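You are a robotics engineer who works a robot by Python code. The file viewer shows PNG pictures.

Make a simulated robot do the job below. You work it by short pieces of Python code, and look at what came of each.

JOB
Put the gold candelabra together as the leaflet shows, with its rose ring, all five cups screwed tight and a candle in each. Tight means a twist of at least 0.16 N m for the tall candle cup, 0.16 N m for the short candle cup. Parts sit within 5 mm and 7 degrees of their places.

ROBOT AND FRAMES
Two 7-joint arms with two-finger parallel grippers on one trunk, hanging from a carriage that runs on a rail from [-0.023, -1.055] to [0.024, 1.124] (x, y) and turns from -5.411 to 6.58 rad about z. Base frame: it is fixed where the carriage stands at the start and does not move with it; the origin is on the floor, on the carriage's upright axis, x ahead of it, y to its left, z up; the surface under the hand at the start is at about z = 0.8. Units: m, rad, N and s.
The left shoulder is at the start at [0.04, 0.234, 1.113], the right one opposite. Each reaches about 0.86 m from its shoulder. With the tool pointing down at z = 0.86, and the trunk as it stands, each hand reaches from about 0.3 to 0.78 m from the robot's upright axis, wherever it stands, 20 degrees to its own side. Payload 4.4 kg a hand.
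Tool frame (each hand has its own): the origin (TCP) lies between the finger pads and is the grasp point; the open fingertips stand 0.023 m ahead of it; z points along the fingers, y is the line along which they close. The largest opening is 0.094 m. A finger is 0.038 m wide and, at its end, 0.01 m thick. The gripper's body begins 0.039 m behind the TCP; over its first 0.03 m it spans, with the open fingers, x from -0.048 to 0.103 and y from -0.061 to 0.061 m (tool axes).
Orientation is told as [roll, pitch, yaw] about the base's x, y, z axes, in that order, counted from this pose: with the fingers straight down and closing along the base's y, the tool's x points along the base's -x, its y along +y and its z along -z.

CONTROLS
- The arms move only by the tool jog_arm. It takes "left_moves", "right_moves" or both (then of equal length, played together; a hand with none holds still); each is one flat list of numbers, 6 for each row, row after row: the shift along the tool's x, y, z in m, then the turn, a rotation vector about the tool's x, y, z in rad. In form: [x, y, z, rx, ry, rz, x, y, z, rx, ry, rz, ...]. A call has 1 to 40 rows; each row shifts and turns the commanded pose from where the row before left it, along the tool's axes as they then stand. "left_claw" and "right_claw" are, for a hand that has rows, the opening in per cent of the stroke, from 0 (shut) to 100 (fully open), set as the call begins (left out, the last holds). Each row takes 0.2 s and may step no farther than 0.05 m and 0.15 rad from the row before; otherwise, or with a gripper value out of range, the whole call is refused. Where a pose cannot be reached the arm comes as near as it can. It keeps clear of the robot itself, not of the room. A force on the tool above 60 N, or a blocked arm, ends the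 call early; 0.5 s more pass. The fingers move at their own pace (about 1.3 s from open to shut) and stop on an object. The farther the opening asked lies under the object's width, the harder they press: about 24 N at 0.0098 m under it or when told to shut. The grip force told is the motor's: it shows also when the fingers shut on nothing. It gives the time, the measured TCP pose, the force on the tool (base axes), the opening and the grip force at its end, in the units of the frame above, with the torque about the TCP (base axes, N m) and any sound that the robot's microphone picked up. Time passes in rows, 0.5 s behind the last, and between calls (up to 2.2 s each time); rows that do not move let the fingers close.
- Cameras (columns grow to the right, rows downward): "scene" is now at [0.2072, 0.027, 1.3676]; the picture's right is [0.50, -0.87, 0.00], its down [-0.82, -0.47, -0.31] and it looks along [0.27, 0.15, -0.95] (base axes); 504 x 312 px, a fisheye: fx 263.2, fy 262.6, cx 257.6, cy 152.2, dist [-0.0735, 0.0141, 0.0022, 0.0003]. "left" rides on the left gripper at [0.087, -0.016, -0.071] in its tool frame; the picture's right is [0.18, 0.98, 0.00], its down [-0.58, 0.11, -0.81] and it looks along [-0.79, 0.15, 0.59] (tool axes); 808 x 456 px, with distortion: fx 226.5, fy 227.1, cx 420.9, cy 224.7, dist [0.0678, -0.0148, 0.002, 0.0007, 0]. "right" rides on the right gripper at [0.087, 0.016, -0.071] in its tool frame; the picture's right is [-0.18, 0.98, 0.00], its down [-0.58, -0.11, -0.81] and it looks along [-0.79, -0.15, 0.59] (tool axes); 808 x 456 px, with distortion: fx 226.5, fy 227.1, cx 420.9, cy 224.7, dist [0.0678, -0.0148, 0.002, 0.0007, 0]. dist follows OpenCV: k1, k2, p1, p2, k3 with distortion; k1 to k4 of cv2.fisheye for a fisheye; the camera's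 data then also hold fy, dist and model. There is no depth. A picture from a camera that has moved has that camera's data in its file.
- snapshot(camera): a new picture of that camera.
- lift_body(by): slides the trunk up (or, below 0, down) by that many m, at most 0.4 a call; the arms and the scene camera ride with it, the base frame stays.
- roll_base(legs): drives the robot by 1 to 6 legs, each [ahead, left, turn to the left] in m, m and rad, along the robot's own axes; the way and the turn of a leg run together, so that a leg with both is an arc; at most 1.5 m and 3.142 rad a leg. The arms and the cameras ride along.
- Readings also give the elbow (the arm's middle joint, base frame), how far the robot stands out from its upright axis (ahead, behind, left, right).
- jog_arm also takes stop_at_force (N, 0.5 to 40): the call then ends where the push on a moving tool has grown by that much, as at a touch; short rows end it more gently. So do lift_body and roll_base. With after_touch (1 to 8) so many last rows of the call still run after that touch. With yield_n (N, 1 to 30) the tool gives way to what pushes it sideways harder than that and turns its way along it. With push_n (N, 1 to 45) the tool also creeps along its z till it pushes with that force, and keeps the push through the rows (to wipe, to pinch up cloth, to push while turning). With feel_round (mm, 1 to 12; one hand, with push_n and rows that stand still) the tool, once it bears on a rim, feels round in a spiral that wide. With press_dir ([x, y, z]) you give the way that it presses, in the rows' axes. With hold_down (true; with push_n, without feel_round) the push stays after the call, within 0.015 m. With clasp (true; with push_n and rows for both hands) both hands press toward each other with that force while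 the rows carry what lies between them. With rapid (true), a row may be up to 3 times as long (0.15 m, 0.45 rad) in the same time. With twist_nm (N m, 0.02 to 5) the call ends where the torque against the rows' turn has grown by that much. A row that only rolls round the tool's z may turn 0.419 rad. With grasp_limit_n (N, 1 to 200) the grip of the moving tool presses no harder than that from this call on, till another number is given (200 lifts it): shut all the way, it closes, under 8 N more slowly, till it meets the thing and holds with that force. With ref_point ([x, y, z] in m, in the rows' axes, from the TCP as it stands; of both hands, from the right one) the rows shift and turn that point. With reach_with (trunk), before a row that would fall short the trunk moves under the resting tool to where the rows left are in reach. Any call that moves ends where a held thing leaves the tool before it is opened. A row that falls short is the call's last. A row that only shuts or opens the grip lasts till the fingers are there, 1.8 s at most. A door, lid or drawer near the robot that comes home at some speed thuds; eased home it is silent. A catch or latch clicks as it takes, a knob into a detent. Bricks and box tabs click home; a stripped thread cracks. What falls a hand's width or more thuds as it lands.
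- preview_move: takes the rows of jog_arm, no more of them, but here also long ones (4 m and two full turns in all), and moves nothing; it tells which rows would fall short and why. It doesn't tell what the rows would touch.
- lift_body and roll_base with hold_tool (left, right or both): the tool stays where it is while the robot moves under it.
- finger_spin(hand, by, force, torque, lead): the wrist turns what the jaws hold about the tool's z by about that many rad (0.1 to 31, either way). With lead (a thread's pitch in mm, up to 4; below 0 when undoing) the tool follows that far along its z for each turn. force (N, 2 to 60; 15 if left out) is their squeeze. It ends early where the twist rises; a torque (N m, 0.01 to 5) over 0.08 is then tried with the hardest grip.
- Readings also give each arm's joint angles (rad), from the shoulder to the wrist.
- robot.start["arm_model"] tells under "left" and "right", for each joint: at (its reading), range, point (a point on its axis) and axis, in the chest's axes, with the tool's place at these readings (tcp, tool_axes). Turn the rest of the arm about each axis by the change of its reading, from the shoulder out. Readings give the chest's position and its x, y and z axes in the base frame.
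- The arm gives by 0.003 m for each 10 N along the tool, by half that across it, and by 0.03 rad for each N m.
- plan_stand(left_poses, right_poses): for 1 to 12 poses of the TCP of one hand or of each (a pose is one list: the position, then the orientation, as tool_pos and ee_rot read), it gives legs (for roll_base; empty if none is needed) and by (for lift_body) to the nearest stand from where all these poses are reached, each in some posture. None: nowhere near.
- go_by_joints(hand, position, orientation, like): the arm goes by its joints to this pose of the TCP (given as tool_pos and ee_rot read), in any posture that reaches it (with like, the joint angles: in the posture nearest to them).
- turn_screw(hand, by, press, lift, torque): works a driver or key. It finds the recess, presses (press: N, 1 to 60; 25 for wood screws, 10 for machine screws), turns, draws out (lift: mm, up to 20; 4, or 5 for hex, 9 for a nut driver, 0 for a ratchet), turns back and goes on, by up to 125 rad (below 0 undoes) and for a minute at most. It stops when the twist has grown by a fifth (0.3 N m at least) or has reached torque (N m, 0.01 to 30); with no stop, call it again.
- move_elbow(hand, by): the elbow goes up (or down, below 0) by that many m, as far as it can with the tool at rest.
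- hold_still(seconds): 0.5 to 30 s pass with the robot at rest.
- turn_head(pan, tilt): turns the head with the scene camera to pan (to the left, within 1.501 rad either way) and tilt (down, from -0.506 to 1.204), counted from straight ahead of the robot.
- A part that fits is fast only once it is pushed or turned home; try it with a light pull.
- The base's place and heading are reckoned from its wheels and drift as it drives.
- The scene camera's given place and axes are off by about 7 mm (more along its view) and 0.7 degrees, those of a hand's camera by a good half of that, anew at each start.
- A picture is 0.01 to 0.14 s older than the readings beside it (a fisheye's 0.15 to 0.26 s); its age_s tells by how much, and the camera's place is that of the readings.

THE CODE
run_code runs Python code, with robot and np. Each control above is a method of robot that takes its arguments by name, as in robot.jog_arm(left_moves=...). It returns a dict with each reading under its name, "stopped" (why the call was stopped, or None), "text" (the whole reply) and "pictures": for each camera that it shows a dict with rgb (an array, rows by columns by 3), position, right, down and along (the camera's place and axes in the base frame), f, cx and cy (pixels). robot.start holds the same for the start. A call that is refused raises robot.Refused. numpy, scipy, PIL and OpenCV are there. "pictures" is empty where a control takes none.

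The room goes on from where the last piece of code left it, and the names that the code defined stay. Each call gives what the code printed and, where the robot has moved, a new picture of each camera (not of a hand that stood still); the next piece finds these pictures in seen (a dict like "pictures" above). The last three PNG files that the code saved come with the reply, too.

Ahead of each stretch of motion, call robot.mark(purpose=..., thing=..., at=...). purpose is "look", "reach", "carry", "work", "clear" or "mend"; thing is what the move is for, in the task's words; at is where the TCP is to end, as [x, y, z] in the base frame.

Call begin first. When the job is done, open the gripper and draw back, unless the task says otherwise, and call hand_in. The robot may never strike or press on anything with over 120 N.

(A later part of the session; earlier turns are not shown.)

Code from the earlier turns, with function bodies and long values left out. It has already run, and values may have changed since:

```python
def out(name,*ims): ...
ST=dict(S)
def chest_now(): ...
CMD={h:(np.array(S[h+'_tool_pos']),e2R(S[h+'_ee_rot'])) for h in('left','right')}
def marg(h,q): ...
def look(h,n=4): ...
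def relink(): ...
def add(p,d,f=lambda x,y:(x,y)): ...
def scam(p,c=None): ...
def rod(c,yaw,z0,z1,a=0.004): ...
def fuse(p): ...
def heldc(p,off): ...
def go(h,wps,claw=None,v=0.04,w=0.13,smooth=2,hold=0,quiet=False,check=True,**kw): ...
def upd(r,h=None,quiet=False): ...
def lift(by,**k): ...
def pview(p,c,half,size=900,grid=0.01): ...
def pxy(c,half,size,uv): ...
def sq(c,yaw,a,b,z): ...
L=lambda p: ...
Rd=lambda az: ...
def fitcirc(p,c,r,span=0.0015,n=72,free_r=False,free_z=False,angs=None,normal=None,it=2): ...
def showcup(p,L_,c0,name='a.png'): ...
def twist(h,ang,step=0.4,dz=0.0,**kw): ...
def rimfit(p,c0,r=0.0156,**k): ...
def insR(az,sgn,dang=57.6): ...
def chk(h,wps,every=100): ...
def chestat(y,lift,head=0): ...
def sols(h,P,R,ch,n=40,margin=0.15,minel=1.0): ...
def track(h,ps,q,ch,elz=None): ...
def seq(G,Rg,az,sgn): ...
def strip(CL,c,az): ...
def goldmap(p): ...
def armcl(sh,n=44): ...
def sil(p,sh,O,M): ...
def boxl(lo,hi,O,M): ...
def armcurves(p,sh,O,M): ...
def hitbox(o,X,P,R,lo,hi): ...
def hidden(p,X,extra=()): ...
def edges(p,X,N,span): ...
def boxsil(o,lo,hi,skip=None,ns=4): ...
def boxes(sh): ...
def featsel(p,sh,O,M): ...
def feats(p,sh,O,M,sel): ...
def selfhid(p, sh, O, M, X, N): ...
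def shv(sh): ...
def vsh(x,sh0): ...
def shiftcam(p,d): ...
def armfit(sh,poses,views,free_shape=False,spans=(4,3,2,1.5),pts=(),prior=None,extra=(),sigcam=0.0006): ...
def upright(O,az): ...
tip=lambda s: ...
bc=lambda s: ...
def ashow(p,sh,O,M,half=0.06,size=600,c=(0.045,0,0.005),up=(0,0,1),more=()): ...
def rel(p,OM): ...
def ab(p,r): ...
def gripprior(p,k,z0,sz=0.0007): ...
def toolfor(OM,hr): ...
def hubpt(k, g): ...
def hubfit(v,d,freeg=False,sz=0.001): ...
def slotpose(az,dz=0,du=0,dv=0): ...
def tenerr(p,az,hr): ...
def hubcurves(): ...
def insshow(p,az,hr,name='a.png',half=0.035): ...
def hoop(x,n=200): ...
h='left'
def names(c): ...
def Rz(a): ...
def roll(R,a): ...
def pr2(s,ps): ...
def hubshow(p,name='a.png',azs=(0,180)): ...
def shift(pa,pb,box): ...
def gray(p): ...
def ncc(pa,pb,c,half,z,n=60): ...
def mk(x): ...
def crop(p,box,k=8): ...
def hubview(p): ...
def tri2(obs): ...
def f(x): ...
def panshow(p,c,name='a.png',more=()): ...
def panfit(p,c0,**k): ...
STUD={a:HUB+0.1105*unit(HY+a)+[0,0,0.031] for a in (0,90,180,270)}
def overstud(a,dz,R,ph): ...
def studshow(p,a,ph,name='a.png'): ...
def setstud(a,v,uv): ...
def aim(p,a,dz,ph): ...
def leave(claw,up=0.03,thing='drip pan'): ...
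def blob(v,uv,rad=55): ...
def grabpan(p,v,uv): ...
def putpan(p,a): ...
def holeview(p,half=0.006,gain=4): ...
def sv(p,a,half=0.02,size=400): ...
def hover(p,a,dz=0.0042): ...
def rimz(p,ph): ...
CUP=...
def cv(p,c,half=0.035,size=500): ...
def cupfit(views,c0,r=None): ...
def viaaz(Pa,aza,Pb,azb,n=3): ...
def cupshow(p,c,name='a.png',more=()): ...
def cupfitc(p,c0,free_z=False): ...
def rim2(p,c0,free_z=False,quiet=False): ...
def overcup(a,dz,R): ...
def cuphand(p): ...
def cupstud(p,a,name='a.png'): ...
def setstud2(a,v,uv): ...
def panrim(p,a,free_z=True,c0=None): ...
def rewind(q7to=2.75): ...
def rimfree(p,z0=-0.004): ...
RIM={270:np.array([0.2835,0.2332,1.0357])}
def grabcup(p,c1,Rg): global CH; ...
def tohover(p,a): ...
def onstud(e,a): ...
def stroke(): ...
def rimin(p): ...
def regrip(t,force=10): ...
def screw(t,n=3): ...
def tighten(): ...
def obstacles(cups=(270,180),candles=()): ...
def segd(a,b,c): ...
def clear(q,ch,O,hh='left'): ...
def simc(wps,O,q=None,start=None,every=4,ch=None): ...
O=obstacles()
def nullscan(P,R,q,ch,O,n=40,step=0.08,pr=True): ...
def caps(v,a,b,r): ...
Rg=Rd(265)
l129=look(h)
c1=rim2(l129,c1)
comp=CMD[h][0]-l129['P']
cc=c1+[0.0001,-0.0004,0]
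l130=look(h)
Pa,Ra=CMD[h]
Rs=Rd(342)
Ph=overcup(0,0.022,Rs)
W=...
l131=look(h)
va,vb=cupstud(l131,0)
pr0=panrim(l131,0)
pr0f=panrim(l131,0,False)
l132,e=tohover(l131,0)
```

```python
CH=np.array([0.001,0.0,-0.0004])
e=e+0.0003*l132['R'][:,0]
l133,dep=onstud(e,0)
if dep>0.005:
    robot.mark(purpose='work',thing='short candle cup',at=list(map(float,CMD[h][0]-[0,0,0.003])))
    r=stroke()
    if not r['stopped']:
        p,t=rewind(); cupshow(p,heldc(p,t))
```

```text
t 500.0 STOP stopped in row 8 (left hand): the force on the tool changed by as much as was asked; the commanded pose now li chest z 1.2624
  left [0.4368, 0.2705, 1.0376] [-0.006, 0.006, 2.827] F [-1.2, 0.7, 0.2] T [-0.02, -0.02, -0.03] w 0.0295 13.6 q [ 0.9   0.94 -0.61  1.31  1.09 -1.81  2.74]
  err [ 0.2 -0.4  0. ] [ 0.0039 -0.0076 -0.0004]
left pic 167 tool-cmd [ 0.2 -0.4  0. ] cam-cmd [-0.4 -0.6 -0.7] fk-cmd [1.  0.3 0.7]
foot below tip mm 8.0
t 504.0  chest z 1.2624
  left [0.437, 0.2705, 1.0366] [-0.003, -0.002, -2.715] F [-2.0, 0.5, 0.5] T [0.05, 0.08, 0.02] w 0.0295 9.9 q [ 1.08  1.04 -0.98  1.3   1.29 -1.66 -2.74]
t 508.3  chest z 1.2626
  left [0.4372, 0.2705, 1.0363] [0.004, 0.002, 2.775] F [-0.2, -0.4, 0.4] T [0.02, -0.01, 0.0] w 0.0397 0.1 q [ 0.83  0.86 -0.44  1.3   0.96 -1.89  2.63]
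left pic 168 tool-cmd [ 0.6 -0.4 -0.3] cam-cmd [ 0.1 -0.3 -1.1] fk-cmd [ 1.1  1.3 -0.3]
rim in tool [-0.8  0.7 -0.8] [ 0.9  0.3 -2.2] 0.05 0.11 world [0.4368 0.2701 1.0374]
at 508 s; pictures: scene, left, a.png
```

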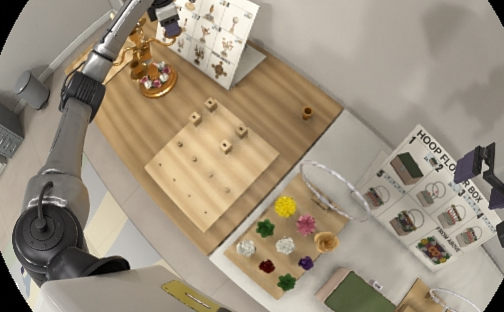

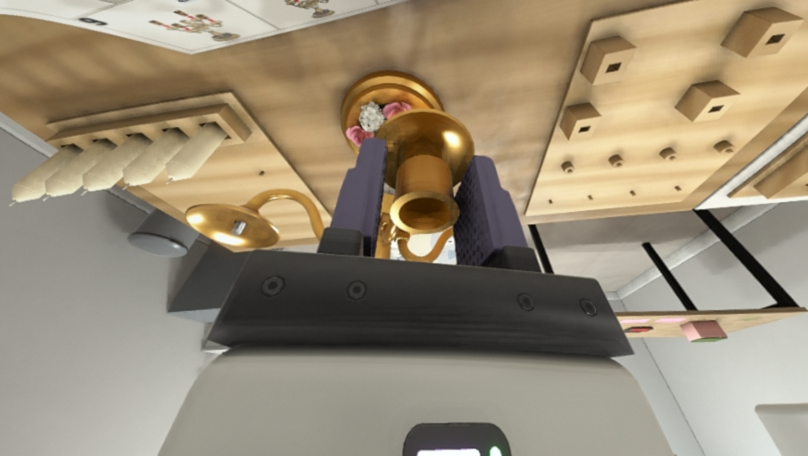

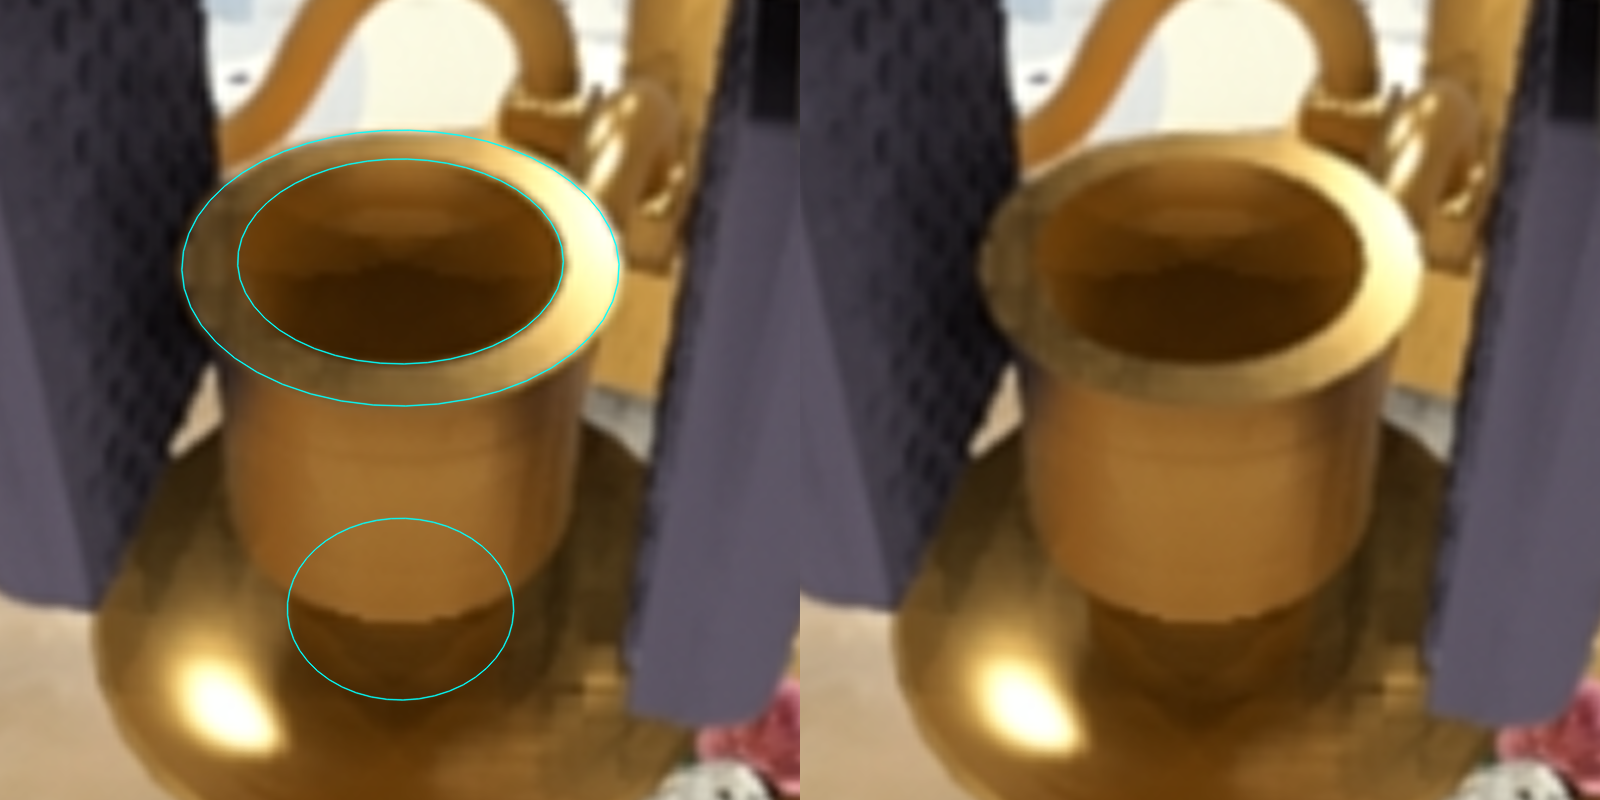

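```python
r=screw(t,3)
print(ST['left_elbow'],clear(ST['left_joint angles'],chest_now(),O))
l134=look(h); t=rimin(l134); cupshow(l134,heldc(l134,t))
```

```text
grip 0.0302 9.5 F [0.3, -0.3, 0.4]
t 513.2  chest z 1.2626
  left [0.4388, 0.2711, 1.0348] [-0.007, -0.003, -2.662] F [-1.1, -0.1, 1.7] T [-0.02, 0.02, 0.03] w 0.0301 9.4 q [ 1.05  1.02 -0.92  1.29  1.26 -1.69 -2.7 ]
t 517.4  chest z 1.2625
  left [0.4375, 0.2716, 1.0342] [0.002, 0.003, 2.79] F [-1.0, 0.5, 0.2] T [0.04, -0.04, -0.03] w 0.0391 0.0 q [ 0.83  0.87 -0.45  1.3   0.97 -1.88  2.66]
left pic 169 tool-cmd [ 0.9  0.7 -0.6] cam-cmd [ 1.2  0.1 -1.7] fk-cmd [ 0.5  0.1 -1.7]
rim in tool [-1.   0.7 -2.3] [ 0.4  0.4 -3.4] 0.06 0.06 world [0.4372 0.2709 1.0365]
grip 0.0295 9.3 F [0.4, 0.1, -0.3]
t 522.1  chest z 1.2625
  left [0.4375, 0.2718, 1.0333] [0.0, -0.001, -2.67] F [0.1, -1.0, 0.4] T [-0.01, -0.03, 0.03] w 0.0289 8.4 q [ 1.04  1.02 -0.92  1.3   1.26 -1.68 -2.7 ]
t 526.2  chest z 1.2615
  left [0.4372, 0.2719, 1.032] [-0.001, -0.002, 2.785] F [-0.6, 0.4, -0.3] T [0.0, -0.01, -0.02] w 0.039 0.1 q [ 0.84  0.88 -0.48  1.3   0.99 -1.87  2.66]
left pic 170 tool-cmd [ 1.5  1.  -1.3] cam-cmd [ 1.   0.1 -1.1] fk-cmd [ 1.1 -0.7 -1.1]
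rim in tool [-0.8 -0.1 -3.6] [ 1.2 -0.6 -5.2] 0.05 0.05 world [0.4372 0.2717 1.0365]
grip 0.0295 9.5 F [1.2, 0.0, -0.2]
t 529.5 STOP stopped in row 8 (left hand): the torque grew by the amount asked; the commanded pose is now the measured one chest z 1.2615
  left [0.4357, 0.2698, 1.034] [-0.001, -0.001, 0.236] F [1.5, 0.2, -0.3] T [0.03, 0.01, -0.03] w 0.0295 8.8 q [ 0.94  0.98 -0.73  1.31  1.16 -1.76  0.18]
[0.1139, 0.22, 1.1463] (np.float64(0.07273482588724826), 'elbow', 'cup270')
left pic 171 tool-cmd [ 0.1 -1.7  0. ] cam-cmd [ 1.9 -1.7 -0.2] fk-cmd [ 0.5 -1.6 -0. ]
rim in tool [ 0.1  0.  -2.3] [ 0.6 -0.1 -2.7] 0.06 0.12 world [0.4362 0.2697 1.0364]
at 530 s; pictures: scene, left, a.png
```

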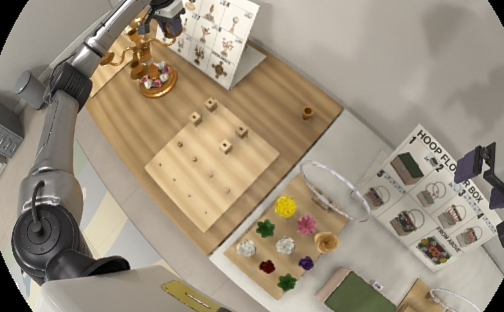

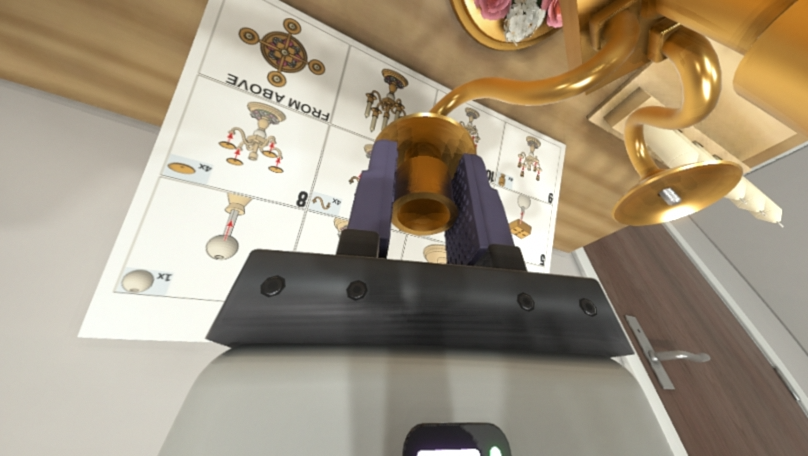

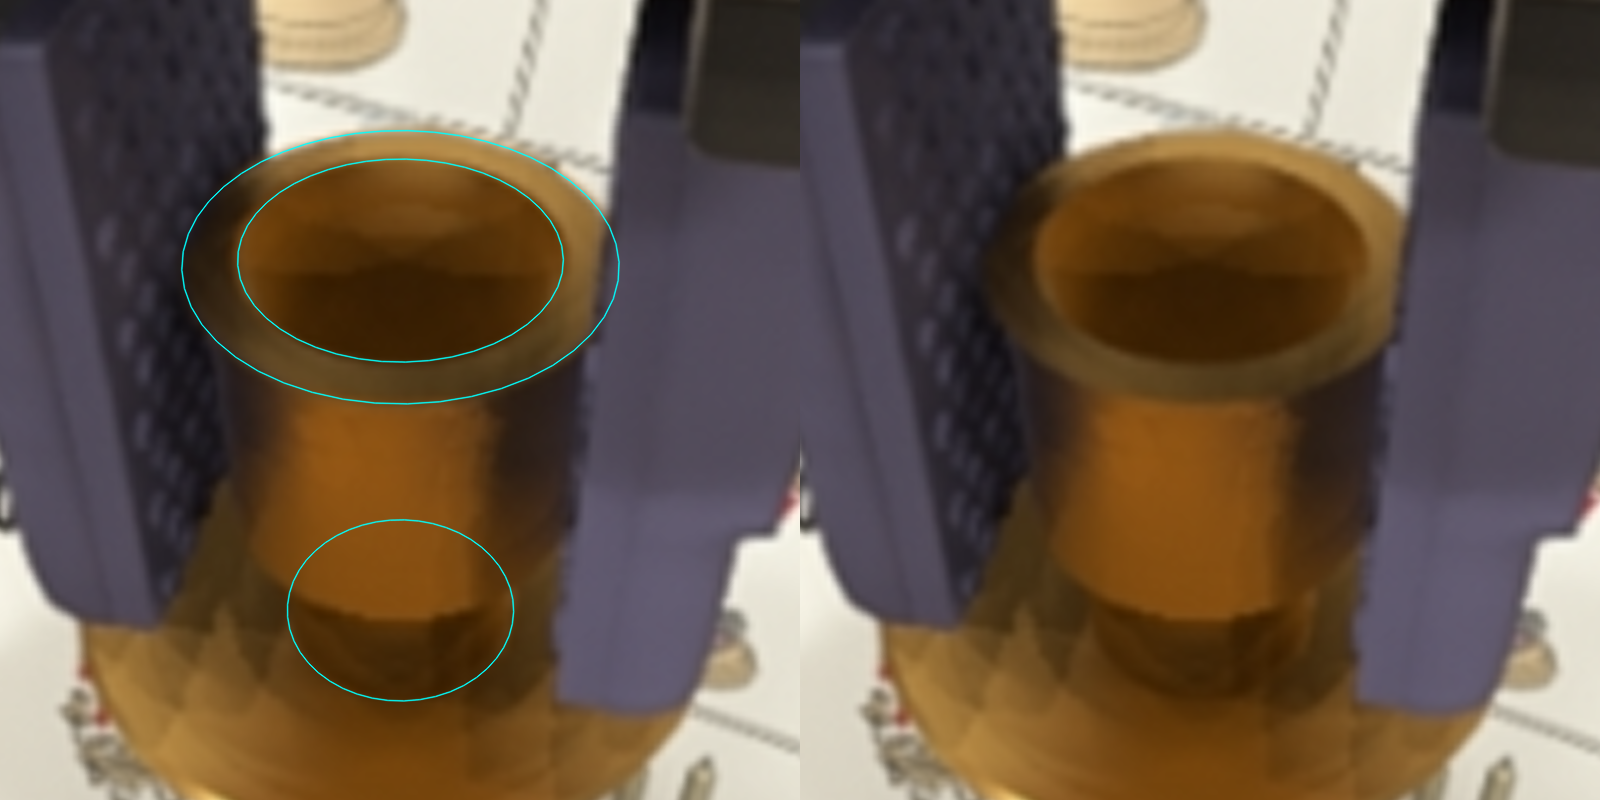

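```python
l135,RIM[0]=tighten()
O=obstacles((270,180,0))
Pa,Ra=CMD[h]; az0=np.degrees(np.arctan2(Ra[1,0],Ra[0,0]))%360; print(az0)
c=CUP[3]; Rg=Rd(250)
W=[(Pa+[0,0,0.042],Rd(az0),0.018),(np.array([0.46,0.12,1.06]),Rd(az0+25),0.04),(np.array([0.53,-0.09,0.96]),Rd(240),0.04),(c+[0.002,0.003,0.033],Rg,0.02)]
W2=[(c,Rg),(c+[0,0,0.03],Rg),(np.array([0.50,-0.02,1.02]),Rd(275)),(np.array([0.43,0.2,1.115]),Rd(320)),(np.array([0.405,0.37,1.11]),Rd(355)),(STUD[90]+[0,0,0.063],Rd(368)),(STUD[90]+[0,0,0.033],Rd(368))]
simc(W+W2,O,every=3); chk(h,W+W2,100)
```

```text
t 539.9 STOP the twist at the wrist rose to the torque asked for chest z 1.2615
  left [0.4364, 0.2694, 1.034] [-0.002, 0.005, 0.035] F [-0.1, 0.5, 0.6] T [-0.01, 0.0, -0.01] w 0.0458 0.0 q [ 0.95  0.98 -0.74  1.3   1.17 -1.76 -0.03]
  >> fingers rolled: 0.017 | strokes: 2 | stopped: the twist at the wrist rose to the torque asked for
left pic 172 tool-cmd [0. 0. 0.] cam-cmd [ 1.4 -0.1 -0.1] fk-cmd [ 0.   0.2 -0.4]
rim in tool [ 0.4  0.7 -1.8] [ 1.3  0.6 -2.5] 0.05 0.07 world [0.4362 0.27   1.0361]
182.00535228295786
0 [0.4364 0.2694 1.0387] [ 0.96  0.98 -0.74  1.3   1.17 -1.77 -0.02] 0.0 elbow [0.12 0.22 1.15] 0.054 ('wrist', 'cup0')
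3 [0.4406 0.2427 1.0724] [ 1.    0.97 -0.72  1.39  1.18 -1.85  0.14] 0.0 elbow [0.12 0.22 1.16] 0.085 ('elbow', 'cup270')
6 [0.4598 0.1281 1.0586] [ 0.94  0.83 -0.72  1.6   1.15 -1.91  0.75] 0.0 elbow [0.15 0.19 1.12] 0.056 ('elbow', 'cup270')
9 [0.4922 0.0235 1.014 ] [ 0.91  0.62 -0.77  1.6   1.02 -1.91  1.2 ] 0.0 elbow [0.2  0.14 1.08] 0.054 ('elbow', 'cup270')
12 [ 0.5257 -0.0762  0.9651] [ 0.88  0.39 -0.83  1.48  0.87 -1.86  1.55] 0.0 elbow [0.24 0.07 1.05] 0.097 ('elbow', 'pan270')
15 [ 0.5455 -0.117   0.9166] [ 0.86  0.27 -0.87  1.33  0.78 -1.77  1.65] 0.0 elbow [0.25 0.02 1.04] 0.129 ('elbow', 'pan270')
18 [ 0.5593 -0.144   0.8631] [ 0.84  0.17 -0.9   1.14  0.71 -1.64  1.69] 0.0 elbow [ 0.26 -0.01  1.03] 0.162 ('elbow', 'pan270')
21 [ 0.5394 -0.1049  0.9199] [ 0.83  0.28 -0.81  1.36  0.75 -1.8   1.86] 0.0 elbow [0.25 0.03 1.03] 0.125 ('elbow', 'pan270')
24 [ 0.5052 -0.0303  1.0057] [ 0.89  0.5  -0.77  1.59  0.95 -1.94  2.15] 0.0 elbow [0.22 0.1  1.07] 0.074 ('elbow', 'cup270')
27 [0.4717 0.069  1.0584] [ 0.94  0.73 -0.72  1.65  1.11 -1.97  2.4 ] 0.0 elbow [0.18 0.17 1.11] 0.055 ('elbow', 'cup270')
30 [0.4384 0.1739 1.1034] [ 0.97  0.91 -0.64  1.59  1.19 -1.98  2.57] 0.0 elbow [0.14 0.21 1.15] 0.084 ('elbow', 'cup270')
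33 [0.4181 0.2809 1.1126] [ 1.    1.   -0.59  1.36  1.15 -1.95  2.65] 0.0 elbow [0.11 0.23 1.17] 0.11 ('elbow', 'cup270')
36 [0.4036 0.3847 1.096 ] [ 1.09  0.98 -0.6   0.96  1.02 -1.86  2.69] 0.0 elbow [0.13 0.23 1.18] 0.113 ('wrist', 'tall')
39 [0.3998 0.4216 1.0375] [ 1.1   0.92 -0.61  0.71  0.95 -1.7   2.68] 0.0001 elbow [0.15 0.22 1.18] 0.081 ('wrist', 'tall')
worst (np.float64(0.048616785098461), 'elbow', 'cup270', 8)
0 [0.4364 0.2694 1.0387] [ 0.96  0.98 -0.74  1.3   1.17 -1.77 -0.02] 0.0 elbow [0.12 0.22 1.15]
39 [0.3998 0.4216 1.0375] [ 1.1   0.92 -0.61  0.71  0.95 -1.7   2.68] 0.0001 elbow [0.15 0.22 1.18]
every row is in reach
at 540 s; pictures: scene, left, a.png
```

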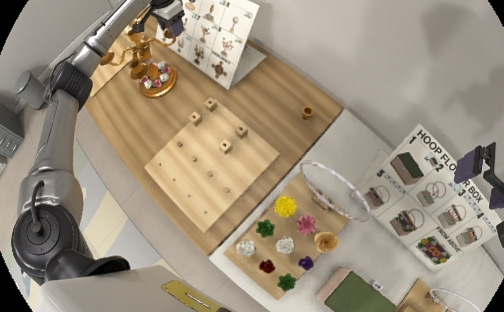

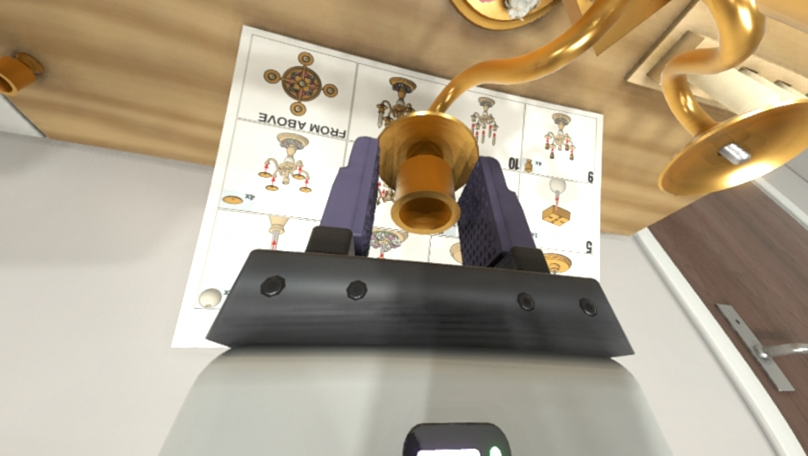

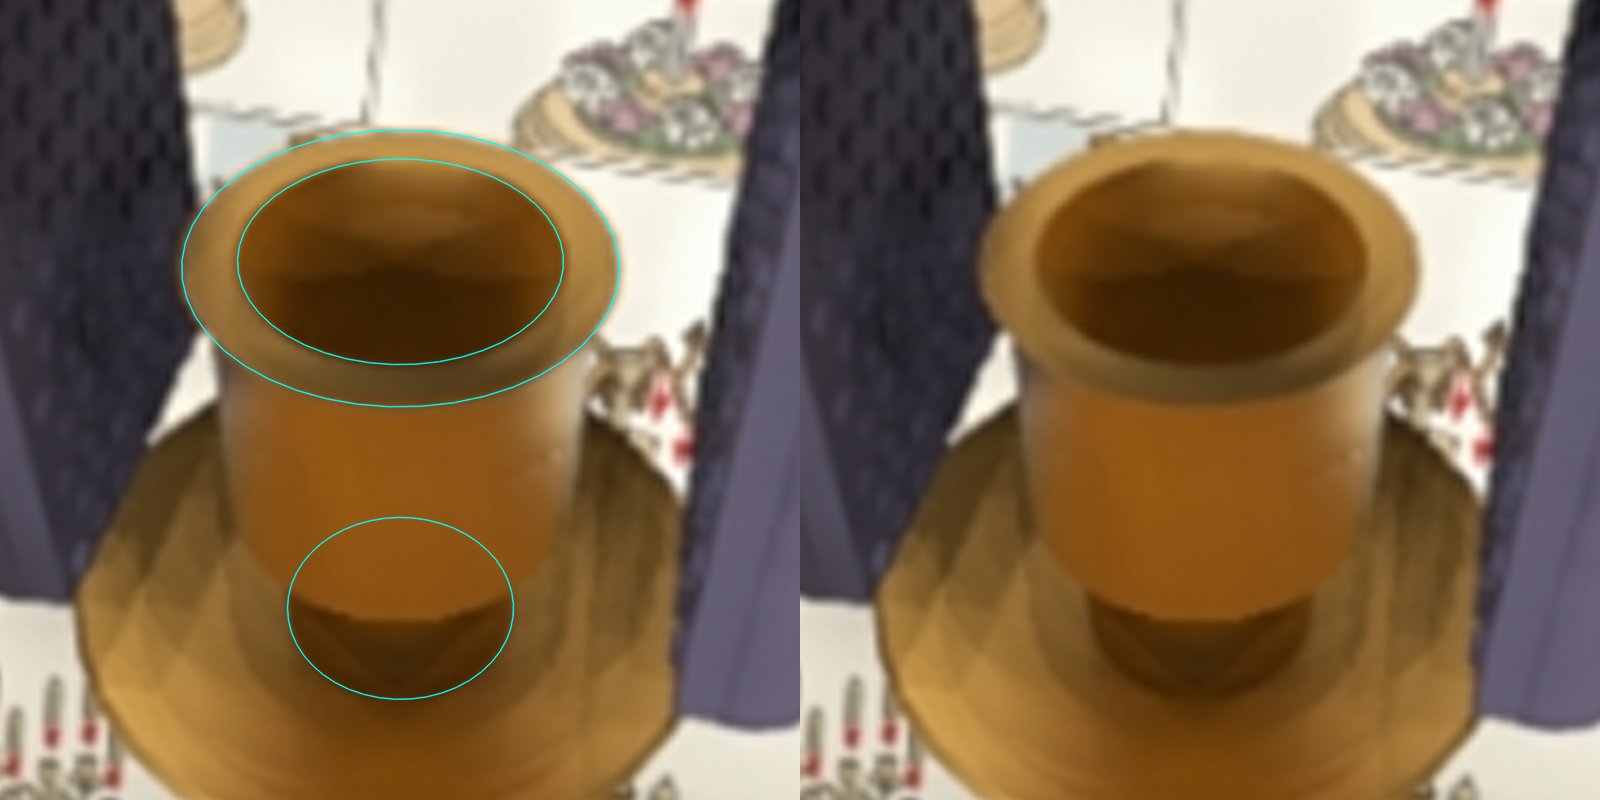

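```python
import inspect
print(W, c)
robot.mark(purpose='clear',thing='short candle cup',at=list(map(float,W[0][0])))
r=go(h,W[:1],claw=52,smooth=0)
robot.mark(purpose='reach',thing='short candle cup',at=list(map(float,W[-1][0])))
r=go(h,W[1:],w=0.145,hold=1)
p=look(h); c1=rim2(p,c)
print(c1)
out('a',cupshow(p,c1) if False else p['rgb'])
```

```text
[(array([0.4364, 0.2694, 1.076 ]), array([[-0.9994, -0.035 , -0.    ],
       [-0.035 ,  0.9994, -0.    ],
       [ 0.    ,  0.    , -1.    ]]), 0.018), (array([0.46, 0.12, 1.06]), array([[-0.891 , -0.4541, -0.    ],
       [-0.4541,  0.891 , -0.    ],
       [ 0.    ,  0.    , -1.    ]]), 0.04), (array([ 0.53, -0.09,  0.96]), array([[-0.5  , -0.866, -0.   ],
       [-0.866,  0.5  , -0.   ],
       [ 0.   ,  0.   , -1.   ]]), 0.04), (array([ 0.5609, -0.144 ,  0.8732]), array([[-0.342 , -0.9397, -0.    ],
       [-0.9397,  0.342 , -0.    ],
       [ 0.    ,  0.    , -1.    ]]), 0.02)] [ 0.5589 -0.147   0.8402]
t 541.0  chest z 1.2615
  left [0.4357, 0.2697, 1.0762] [-0.002, 0.003, 0.035] F [-0.4, -0.3, -0.5] T [-0.04, 0.01, -0.01] w 0.0488 0.0 q [ 1.02  0.98 -0.72  1.32  1.18 -1.84 -0.02]
  err [-0.7  0.3  0.2] [-0.0021  0.0029  0.    ]
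t 544.9  chest z 1.2601
  left [0.5605, -0.1451, 0.8732] [0.0, 0.002, 1.216] F [0.1, 0.5, 0.4] T [0.0, -0.04, 0.01] w 0.0488 0.1 q [ 0.93  0.23 -1.07  1.16  0.88 -1.59  1.78]
  err [-0.4 -1.1  0. ] [-0.0019  0.0007 -0.0057]
left pic 173 tool-cmd [-0.4 -1.1  0. ] cam-cmd [ 0.5 -1.8  0.1] fk-cmd [-0.8 -0.7  0.1]
rim in tool [ 2.8  2.6 33. ] [ 3.   2.5 33. ] 0.07 0.11 [ 0.5575 -0.1473  0.8402]
[ 0.5575 -0.1473  0.8402]
Traceback (most recent call last):
  File "code182", line 9, in <module>
    out('a',cupshow(p,c1) if False else p['rgb'])
    ~~~^^^^^^^^^^^^^^^^^^^^^^^^^^^^^^^^^^^^^^^^^^
  File "code3", line 21, in out
    def out(name,*ims): Image.fromarray(np.concatenate([i['rgb'] if isinstance(i,dict) else i for i in ims],1)).save(name)
                        ~~~~~~~~~~~~~~~~~~~~~~~~~~~~~~~~~~~~~~~~~~~~~~~~~~~~~~~~~~~~~~~~~~~~~~~~~~~~~~~~~~~~~~~~~~~~^^^^^^
ValueError: unknown file extension:
at 545 s; pictures: scene, left
```

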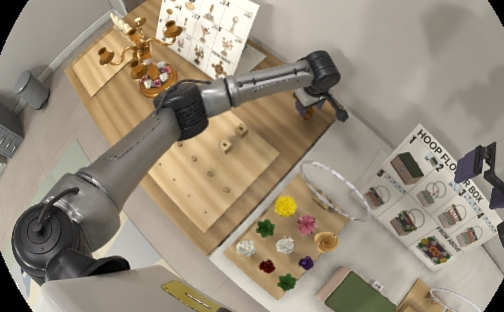

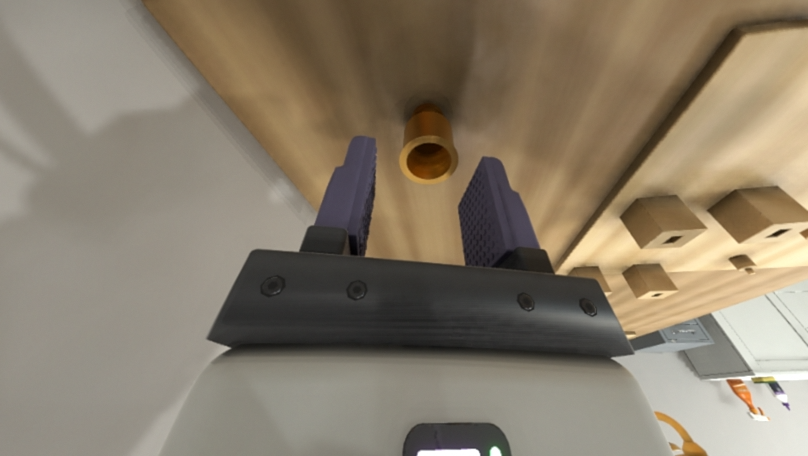

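```python
import inspect
robot.mark(purpose='reach',thing='short candle cup',at=list(map(float,c1)))
grabcup(p,c1,Rg)
a=90; Rs=Rd(368); Pa,Ra=CMD[h]
Wc=[(Pa+[0,0,0.03],Ra,0.015),(np.array([0.50,-0.02,1.02]),Rd(275),0.04),(np.array([0.43,0.2,1.115]),Rd(320),0.04),(np.array([0.405,0.37,1.11]),Rd(355),0.035),(overcup(a,0.022,Rs)+[.001,.002,0],Rs,0.015)]
simc(Wc,obstacles(cups=(270,180,0)))
```

```text
left pic 174 tool-cmd [-0.8 -0.1  1. ] cam-cmd [-0.2 -1.   1.2] fk-cmd [-0.7 -1.4  0.4]
rim in tool [-1.2 -0.7  0.1] [-0.9 -0.2  0.1] 0.1 0.25 [ 0.5578 -0.1456  0.8402]
rim in tool [-0.5 -0.8 -0.5] [ 0.9 -1.  -1.6] 0.04 0.1 [ 0.5578 -0.147   0.8413]
grip 0.0296 13.9
CH [ 0.3     0.2    -0.4907]
0 [ 0.5586 -0.1455  0.8431] [ 0.91  0.21 -1.09  1.1   0.86 -1.52  1.76] 0.0 elbow [0.27 0.   1.04] 0.151 ('elbow', 'pan270')
4 [ 0.536  -0.0971  0.9273] [ 0.93  0.38 -1.    1.39  0.93 -1.72  1.97] 0.0 elbow [0.25 0.06 1.06] 0.102 ('elbow', 'pan270')
8 [0.4907 0.0093 1.0325] [ 0.95  0.62 -0.8   1.64  1.06 -1.94  2.28] 0.0 elbow [0.21 0.14 1.09] 0.059 ('elbow', 'cup270')
12 [0.4461 0.1493 1.0931] [ 0.97  0.88 -0.66  1.61  1.18 -1.98  2.54] 0.0 elbow [0.15 0.2  1.14] 0.074 ('elbow', 'cup270')
16 [0.4171 0.2878 1.1124] [ 1.01  1.   -0.6   1.34  1.15 -1.94  2.66] 0.0 elbow [0.11 0.23 1.17] 0.113 ('elbow', 'cup270')
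20 [0.4034 0.3888 1.0952] [ 1.11  0.98 -0.62  0.94  1.02 -1.85  2.69] 0.0 elbow [0.13 0.23 1.18] 0.114 ('wrist', 'tall')
24 [0.4005 0.4238 1.0675] [ 1.16  0.93 -0.64  0.71  0.95 -1.75  2.68] 0.0001 elbow [0.15 0.22 1.19] 0.105 ('wrist', 'tall')
worst (np.float64(0.0543512839788806), 'elbow', 'cup270', 10)
at 547 s; pictures: scene, left
```

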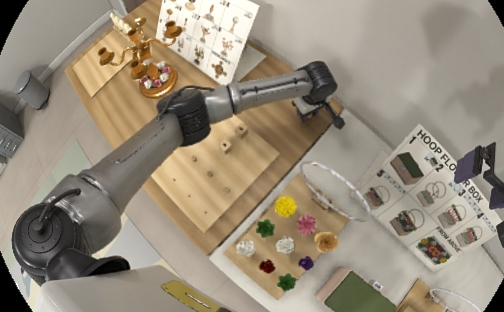

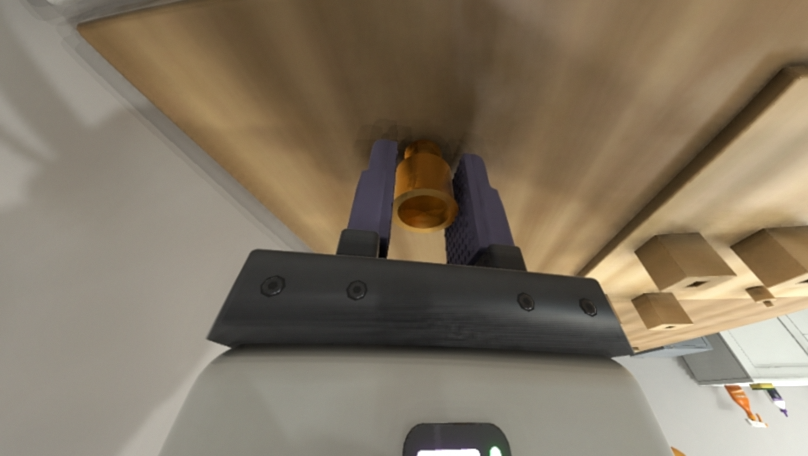

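```python
robot.mark(purpose='carry',thing='short candle cup',at=list(map(float,Wc[-1][0])))
r=go(h,Wc,w=0.145,hold=1)
p=look(h); t=rimin(p); va,vb=cupstud(p,a)
```

```text
t 552.9  chest z 1.2625
  left [0.4008, 0.4252, 1.0651] [0.006, 0.002, -3.007] F [0.1, 0.6, -0.5] T [-0.02, 0.0, -0.06] w 0.0296 13.8 q [ 1.21  0.96 -0.8   0.7   1.08 -1.7   2.69]
  err [ 0.3  1.4 -2.4] [-0.0057 -0.0028 -0.005 ]
left pic 175 tool-cmd [ 0.3  1.4 -2.4] cam-cmd [ 0.9  0.1 -2.2] fk-cmd [ 0.5  1.8 -1.7]
rim in tool [-0.4  0.2 -0.1] [ 1.6 -0.2 -1.9] 0.06 0.12 world [0.4017 0.4246 1.0662]
foot - stud mm [ 1.7  2.6 19.7] in tool [  2.   -2.2 -19.7]
at 553 s; pictures: scene, left, a.png
```

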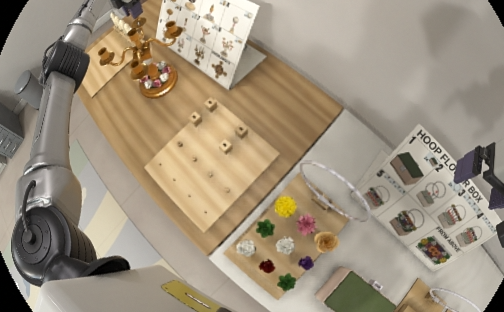

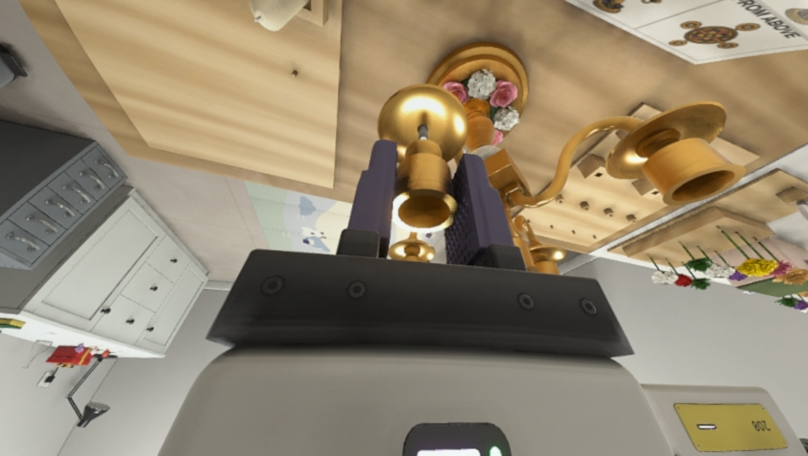

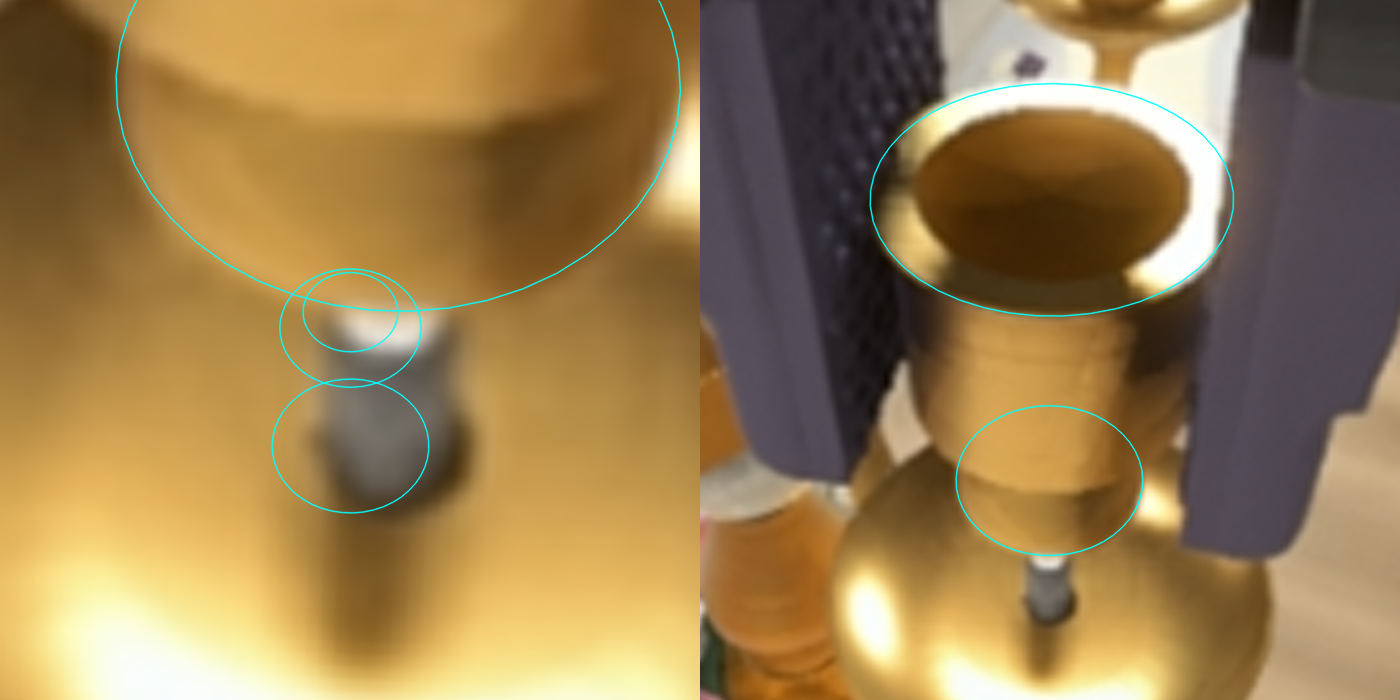

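```python
setstud2(a,va,(393,448))
pr0=panrim(p,a); pr0f=panrim(p,a,False); o0,o0f=pr0-STUD[a],pr0f-STUD[a]
va,vb=cupstud(p,a,'b.png')
```

```text
stud 90 [0.3993 0.4235 1.0045] moved [-0.5  1.9  0. ]
pan rim - stud [-0.5 -0.2 -6.5] 0.05
pan rim - stud [-0.4 -0.2 -6.2] 0.04
foot - stud mm [ 2.2  0.7 19.7] in tool [  2.3  -0.3 -19.7]
at 553 s; pictures: b.png
```

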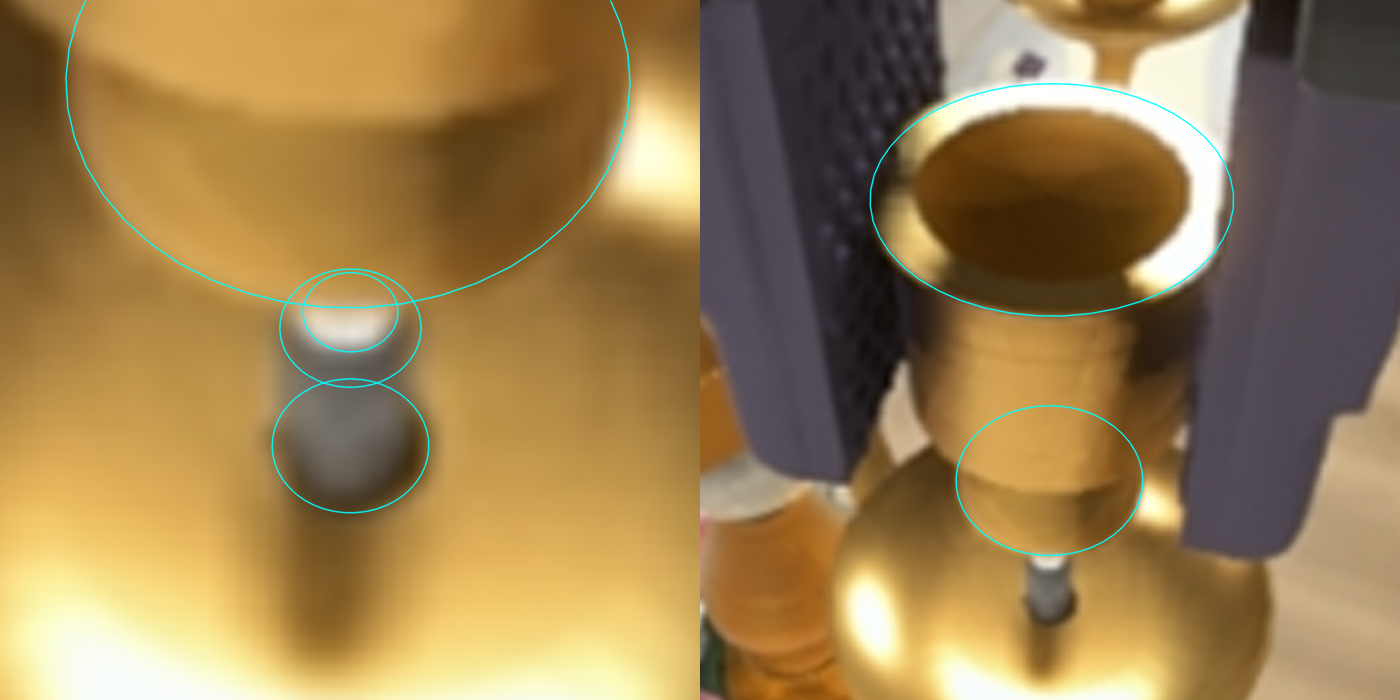

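```python
robot.mark(purpose='carry',thing='short candle cup',at=list(map(float,overcup(a,-0.008,Rs))))
q,e=tohover(p,a)
assert np.hypot(*e[:2])<0.003
q,dep=onstud(e,a)
cupstud(q,a,'b.png')
```

```text
left pic 176 tool-cmd [ 0.   0.3 -1.3] cam-cmd [-0.3 -0.6 -2.3] fk-cmd [-0.2  2.  -0.7]
foot - stud mm [-0.7 -0.9  3. ] in tool [-0.8  0.8 -3. ]
pan rim - stud [-1.4 -0.8 -6.8] 0.06
pan rim - stud [-1.1 -0.8 -6.2] 0.05
stud by pan - foot [-0.1  0.3 -3.2]
t 556.6 STOP stopped in row 8 (left hand): the force on the tool changed by as much as was asked; the commanded pose now li chest z 1.2624
  left [0.3972, 0.4225, 1.0377] [0.006, 0.002, -3.007] F [0.5, -0.1, -0.7] T [-0.04, 0.02, 0.0] w 0.0293 13.4 q [ 1.15  0.96 -0.78  0.7   1.09 -1.66  2.7 ]
  err [-1.  -0.9  0. ] [-0.0057 -0.0028 -0.005 ]
left pic 177 tool-cmd [-1.  -0.9  0. ] cam-cmd [-0.6  0.5 -1. ] fk-cmd [-0.3  1.4  0.2]
foot below tip mm 8.3
foot - stud mm [-1.4 -0.7 -8.3] in tool [-1.5  0.4  8.3]
at 557 s; pictures: scene, left, a.png, b.png
```

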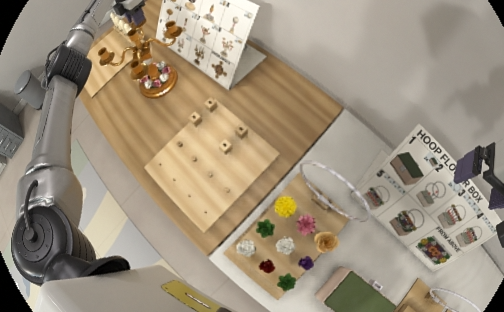

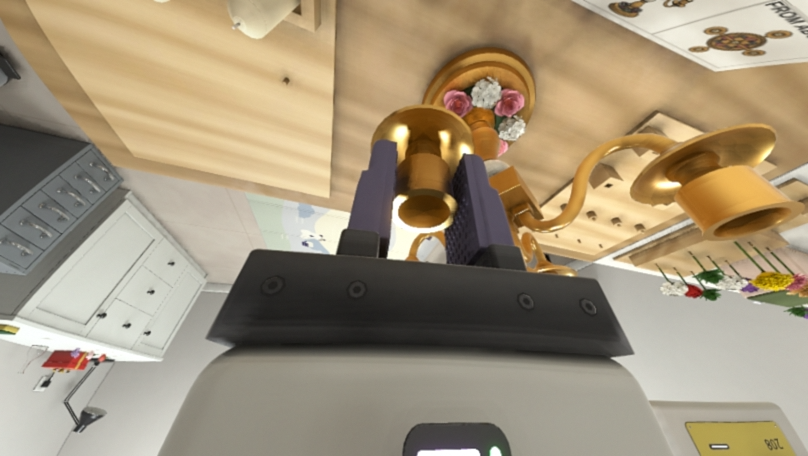

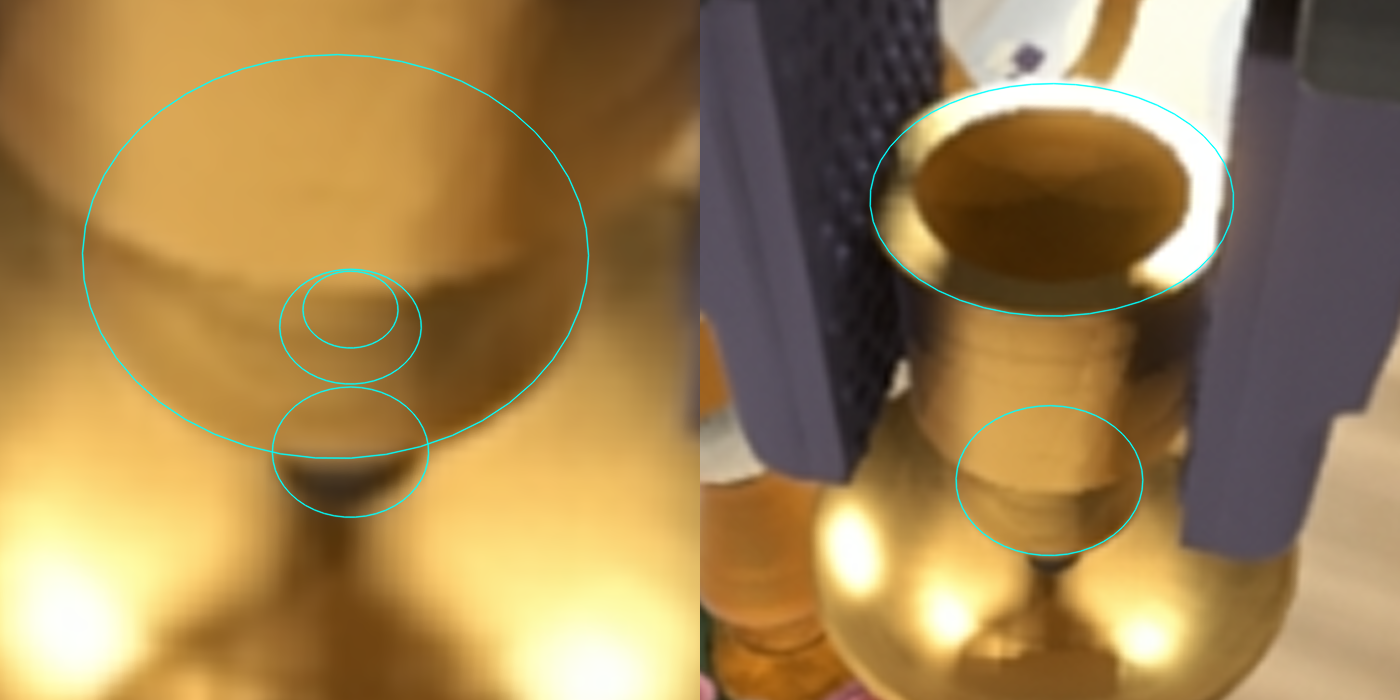

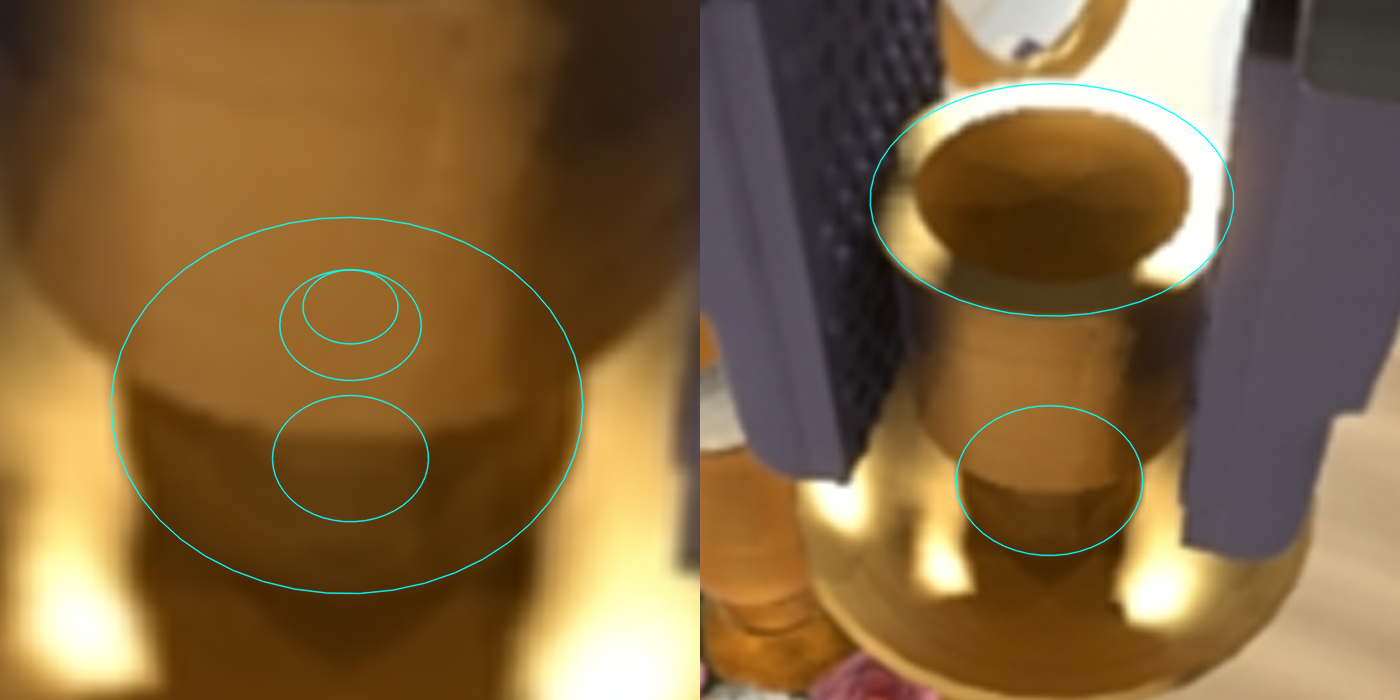

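```python
robot.mark(purpose='work',thing='short candle cup',at=list(map(float,CMD[h][0])))
r=stroke()
print(r['stopped'])
if not r['stopped']:
    p,t=rewind()
    r=screw(t,3)
    print(r['stopped'])
```

```text
t 560.3  chest z 1.2625
  left [0.3978, 0.4236, 1.0359] [0.006, -0.003, -2.227] F [-0.4, -3.2, 2.5] T [-0.12, 0.03, 0.04] w 0.0295 9.7 q [ 1.2   0.98 -0.95  0.7   1.21 -1.61 -2.79]
None
t 564.3  chest z 1.2602
  left [0.3981, 0.4236, 1.0349] [0.004, 0.002, -2.965] F [0.8, 0.1, -0.3] T [0.05, 0.05, 0.0] w 0.0395 0.0 q [ 1.08  0.9  -0.53  0.69  0.89 -1.72  2.69]
left pic 178 tool-cmd [-0.1  0.2 -1. ] cam-cmd [ 0.1  0.8 -0.6] fk-cmd [ 0.5  1.  -2.2]
rim in tool [-2.1  1.  -2.1] [ 0.4  0.3 -4.2] 0.06 0.06 world [0.3974 0.4231 1.0383]
grip 0.0302 6.9 F [0.2, -0.6, 0.0]
t 569.0  chest z 1.2602
  left [0.3973, 0.4236, 1.0352] [0.001, -0.002, -2.182] F [0.5, -1.4, 1.9] T [-0.04, 0.0, 0.01] w 0.0301 8.8 q [ 1.16  0.97 -0.84  0.71  1.14 -1.64 -2.75]
t 573.0  chest z 1.2634
  left [0.396, 0.4227, 1.0339] [0.002, -0.001, -2.956] F [-0.6, -0.1, -0.2] T [0.01, -0.02, -0.02] w 0.0392 0.0 q [ 1.02  0.86 -0.32  0.72  0.72 -1.77  2.66]
left pic 179 tool-cmd [-1.   0.  -1.3] cam-cmd [-0.4 -0.6 -0.1] fk-cmd [-1.3  0.7 -0.4]
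rim in tool [ 0.5 -0.  -2.1] [ 3.  -0.7 -4.4] 0.06 0.06 world [0.398  0.4231 1.0378]
grip 0.0298 9.4 F [0.1, 0.0, 0.0]
t 577.8  chest z 1.2634
  left [0.3986, 0.4242, 1.0329] [0.002, -0.005, -2.136] F [-0.5, -0.7, 1.3] T [-0.05, -0.03, 0.05] w 0.0299 9.4 q [ 1.13  0.95 -0.76  0.69  1.07 -1.65 -2.72]
t 581.8  chest z 1.2631
  left [0.398, 0.4233, 1.0328] [0.006, 0.001, -2.938] F [0.7, -0.1, 0.8] T [-0.01, 0.0, -0.02] w 0.0385 0.0 q [ 1.02  0.79 -0.13  0.69  0.52 -1.79  2.62]
left pic 180 tool-cmd [-0.1 -0.2 -0.1] cam-cmd [-0.2  0.8  0.2] fk-cmd [-0.  1. -0.]
rim in tool [-1.4  0.5 -2.9] [ 1.2 -0.1 -5. ] 0.06 0.05 world [0.3979 0.4236 1.0369]
grip 0.0289 9.5 F [0.1, -0.7, -0.2]
t 585.1 STOP stopped in row 8 (left hand): the torque grew by the amount asked; the commanded pose is now the measured one chest z 1.2631
  left [0.3969, 0.4251, 1.0332] [-0.001, 0.001, 0.797] F [-0.5, 2.5, 0.3] T [0.07, 0.04, -0.11] w 0.0289 10.0 q [ 1.04  0.87 -0.4   0.7   0.78 -1.74  0.15]
stopped in row 8 (left hand): the torque grew by the amount asked; the commanded pose is now the measured one
at 585 s; pictures: scene, left
```

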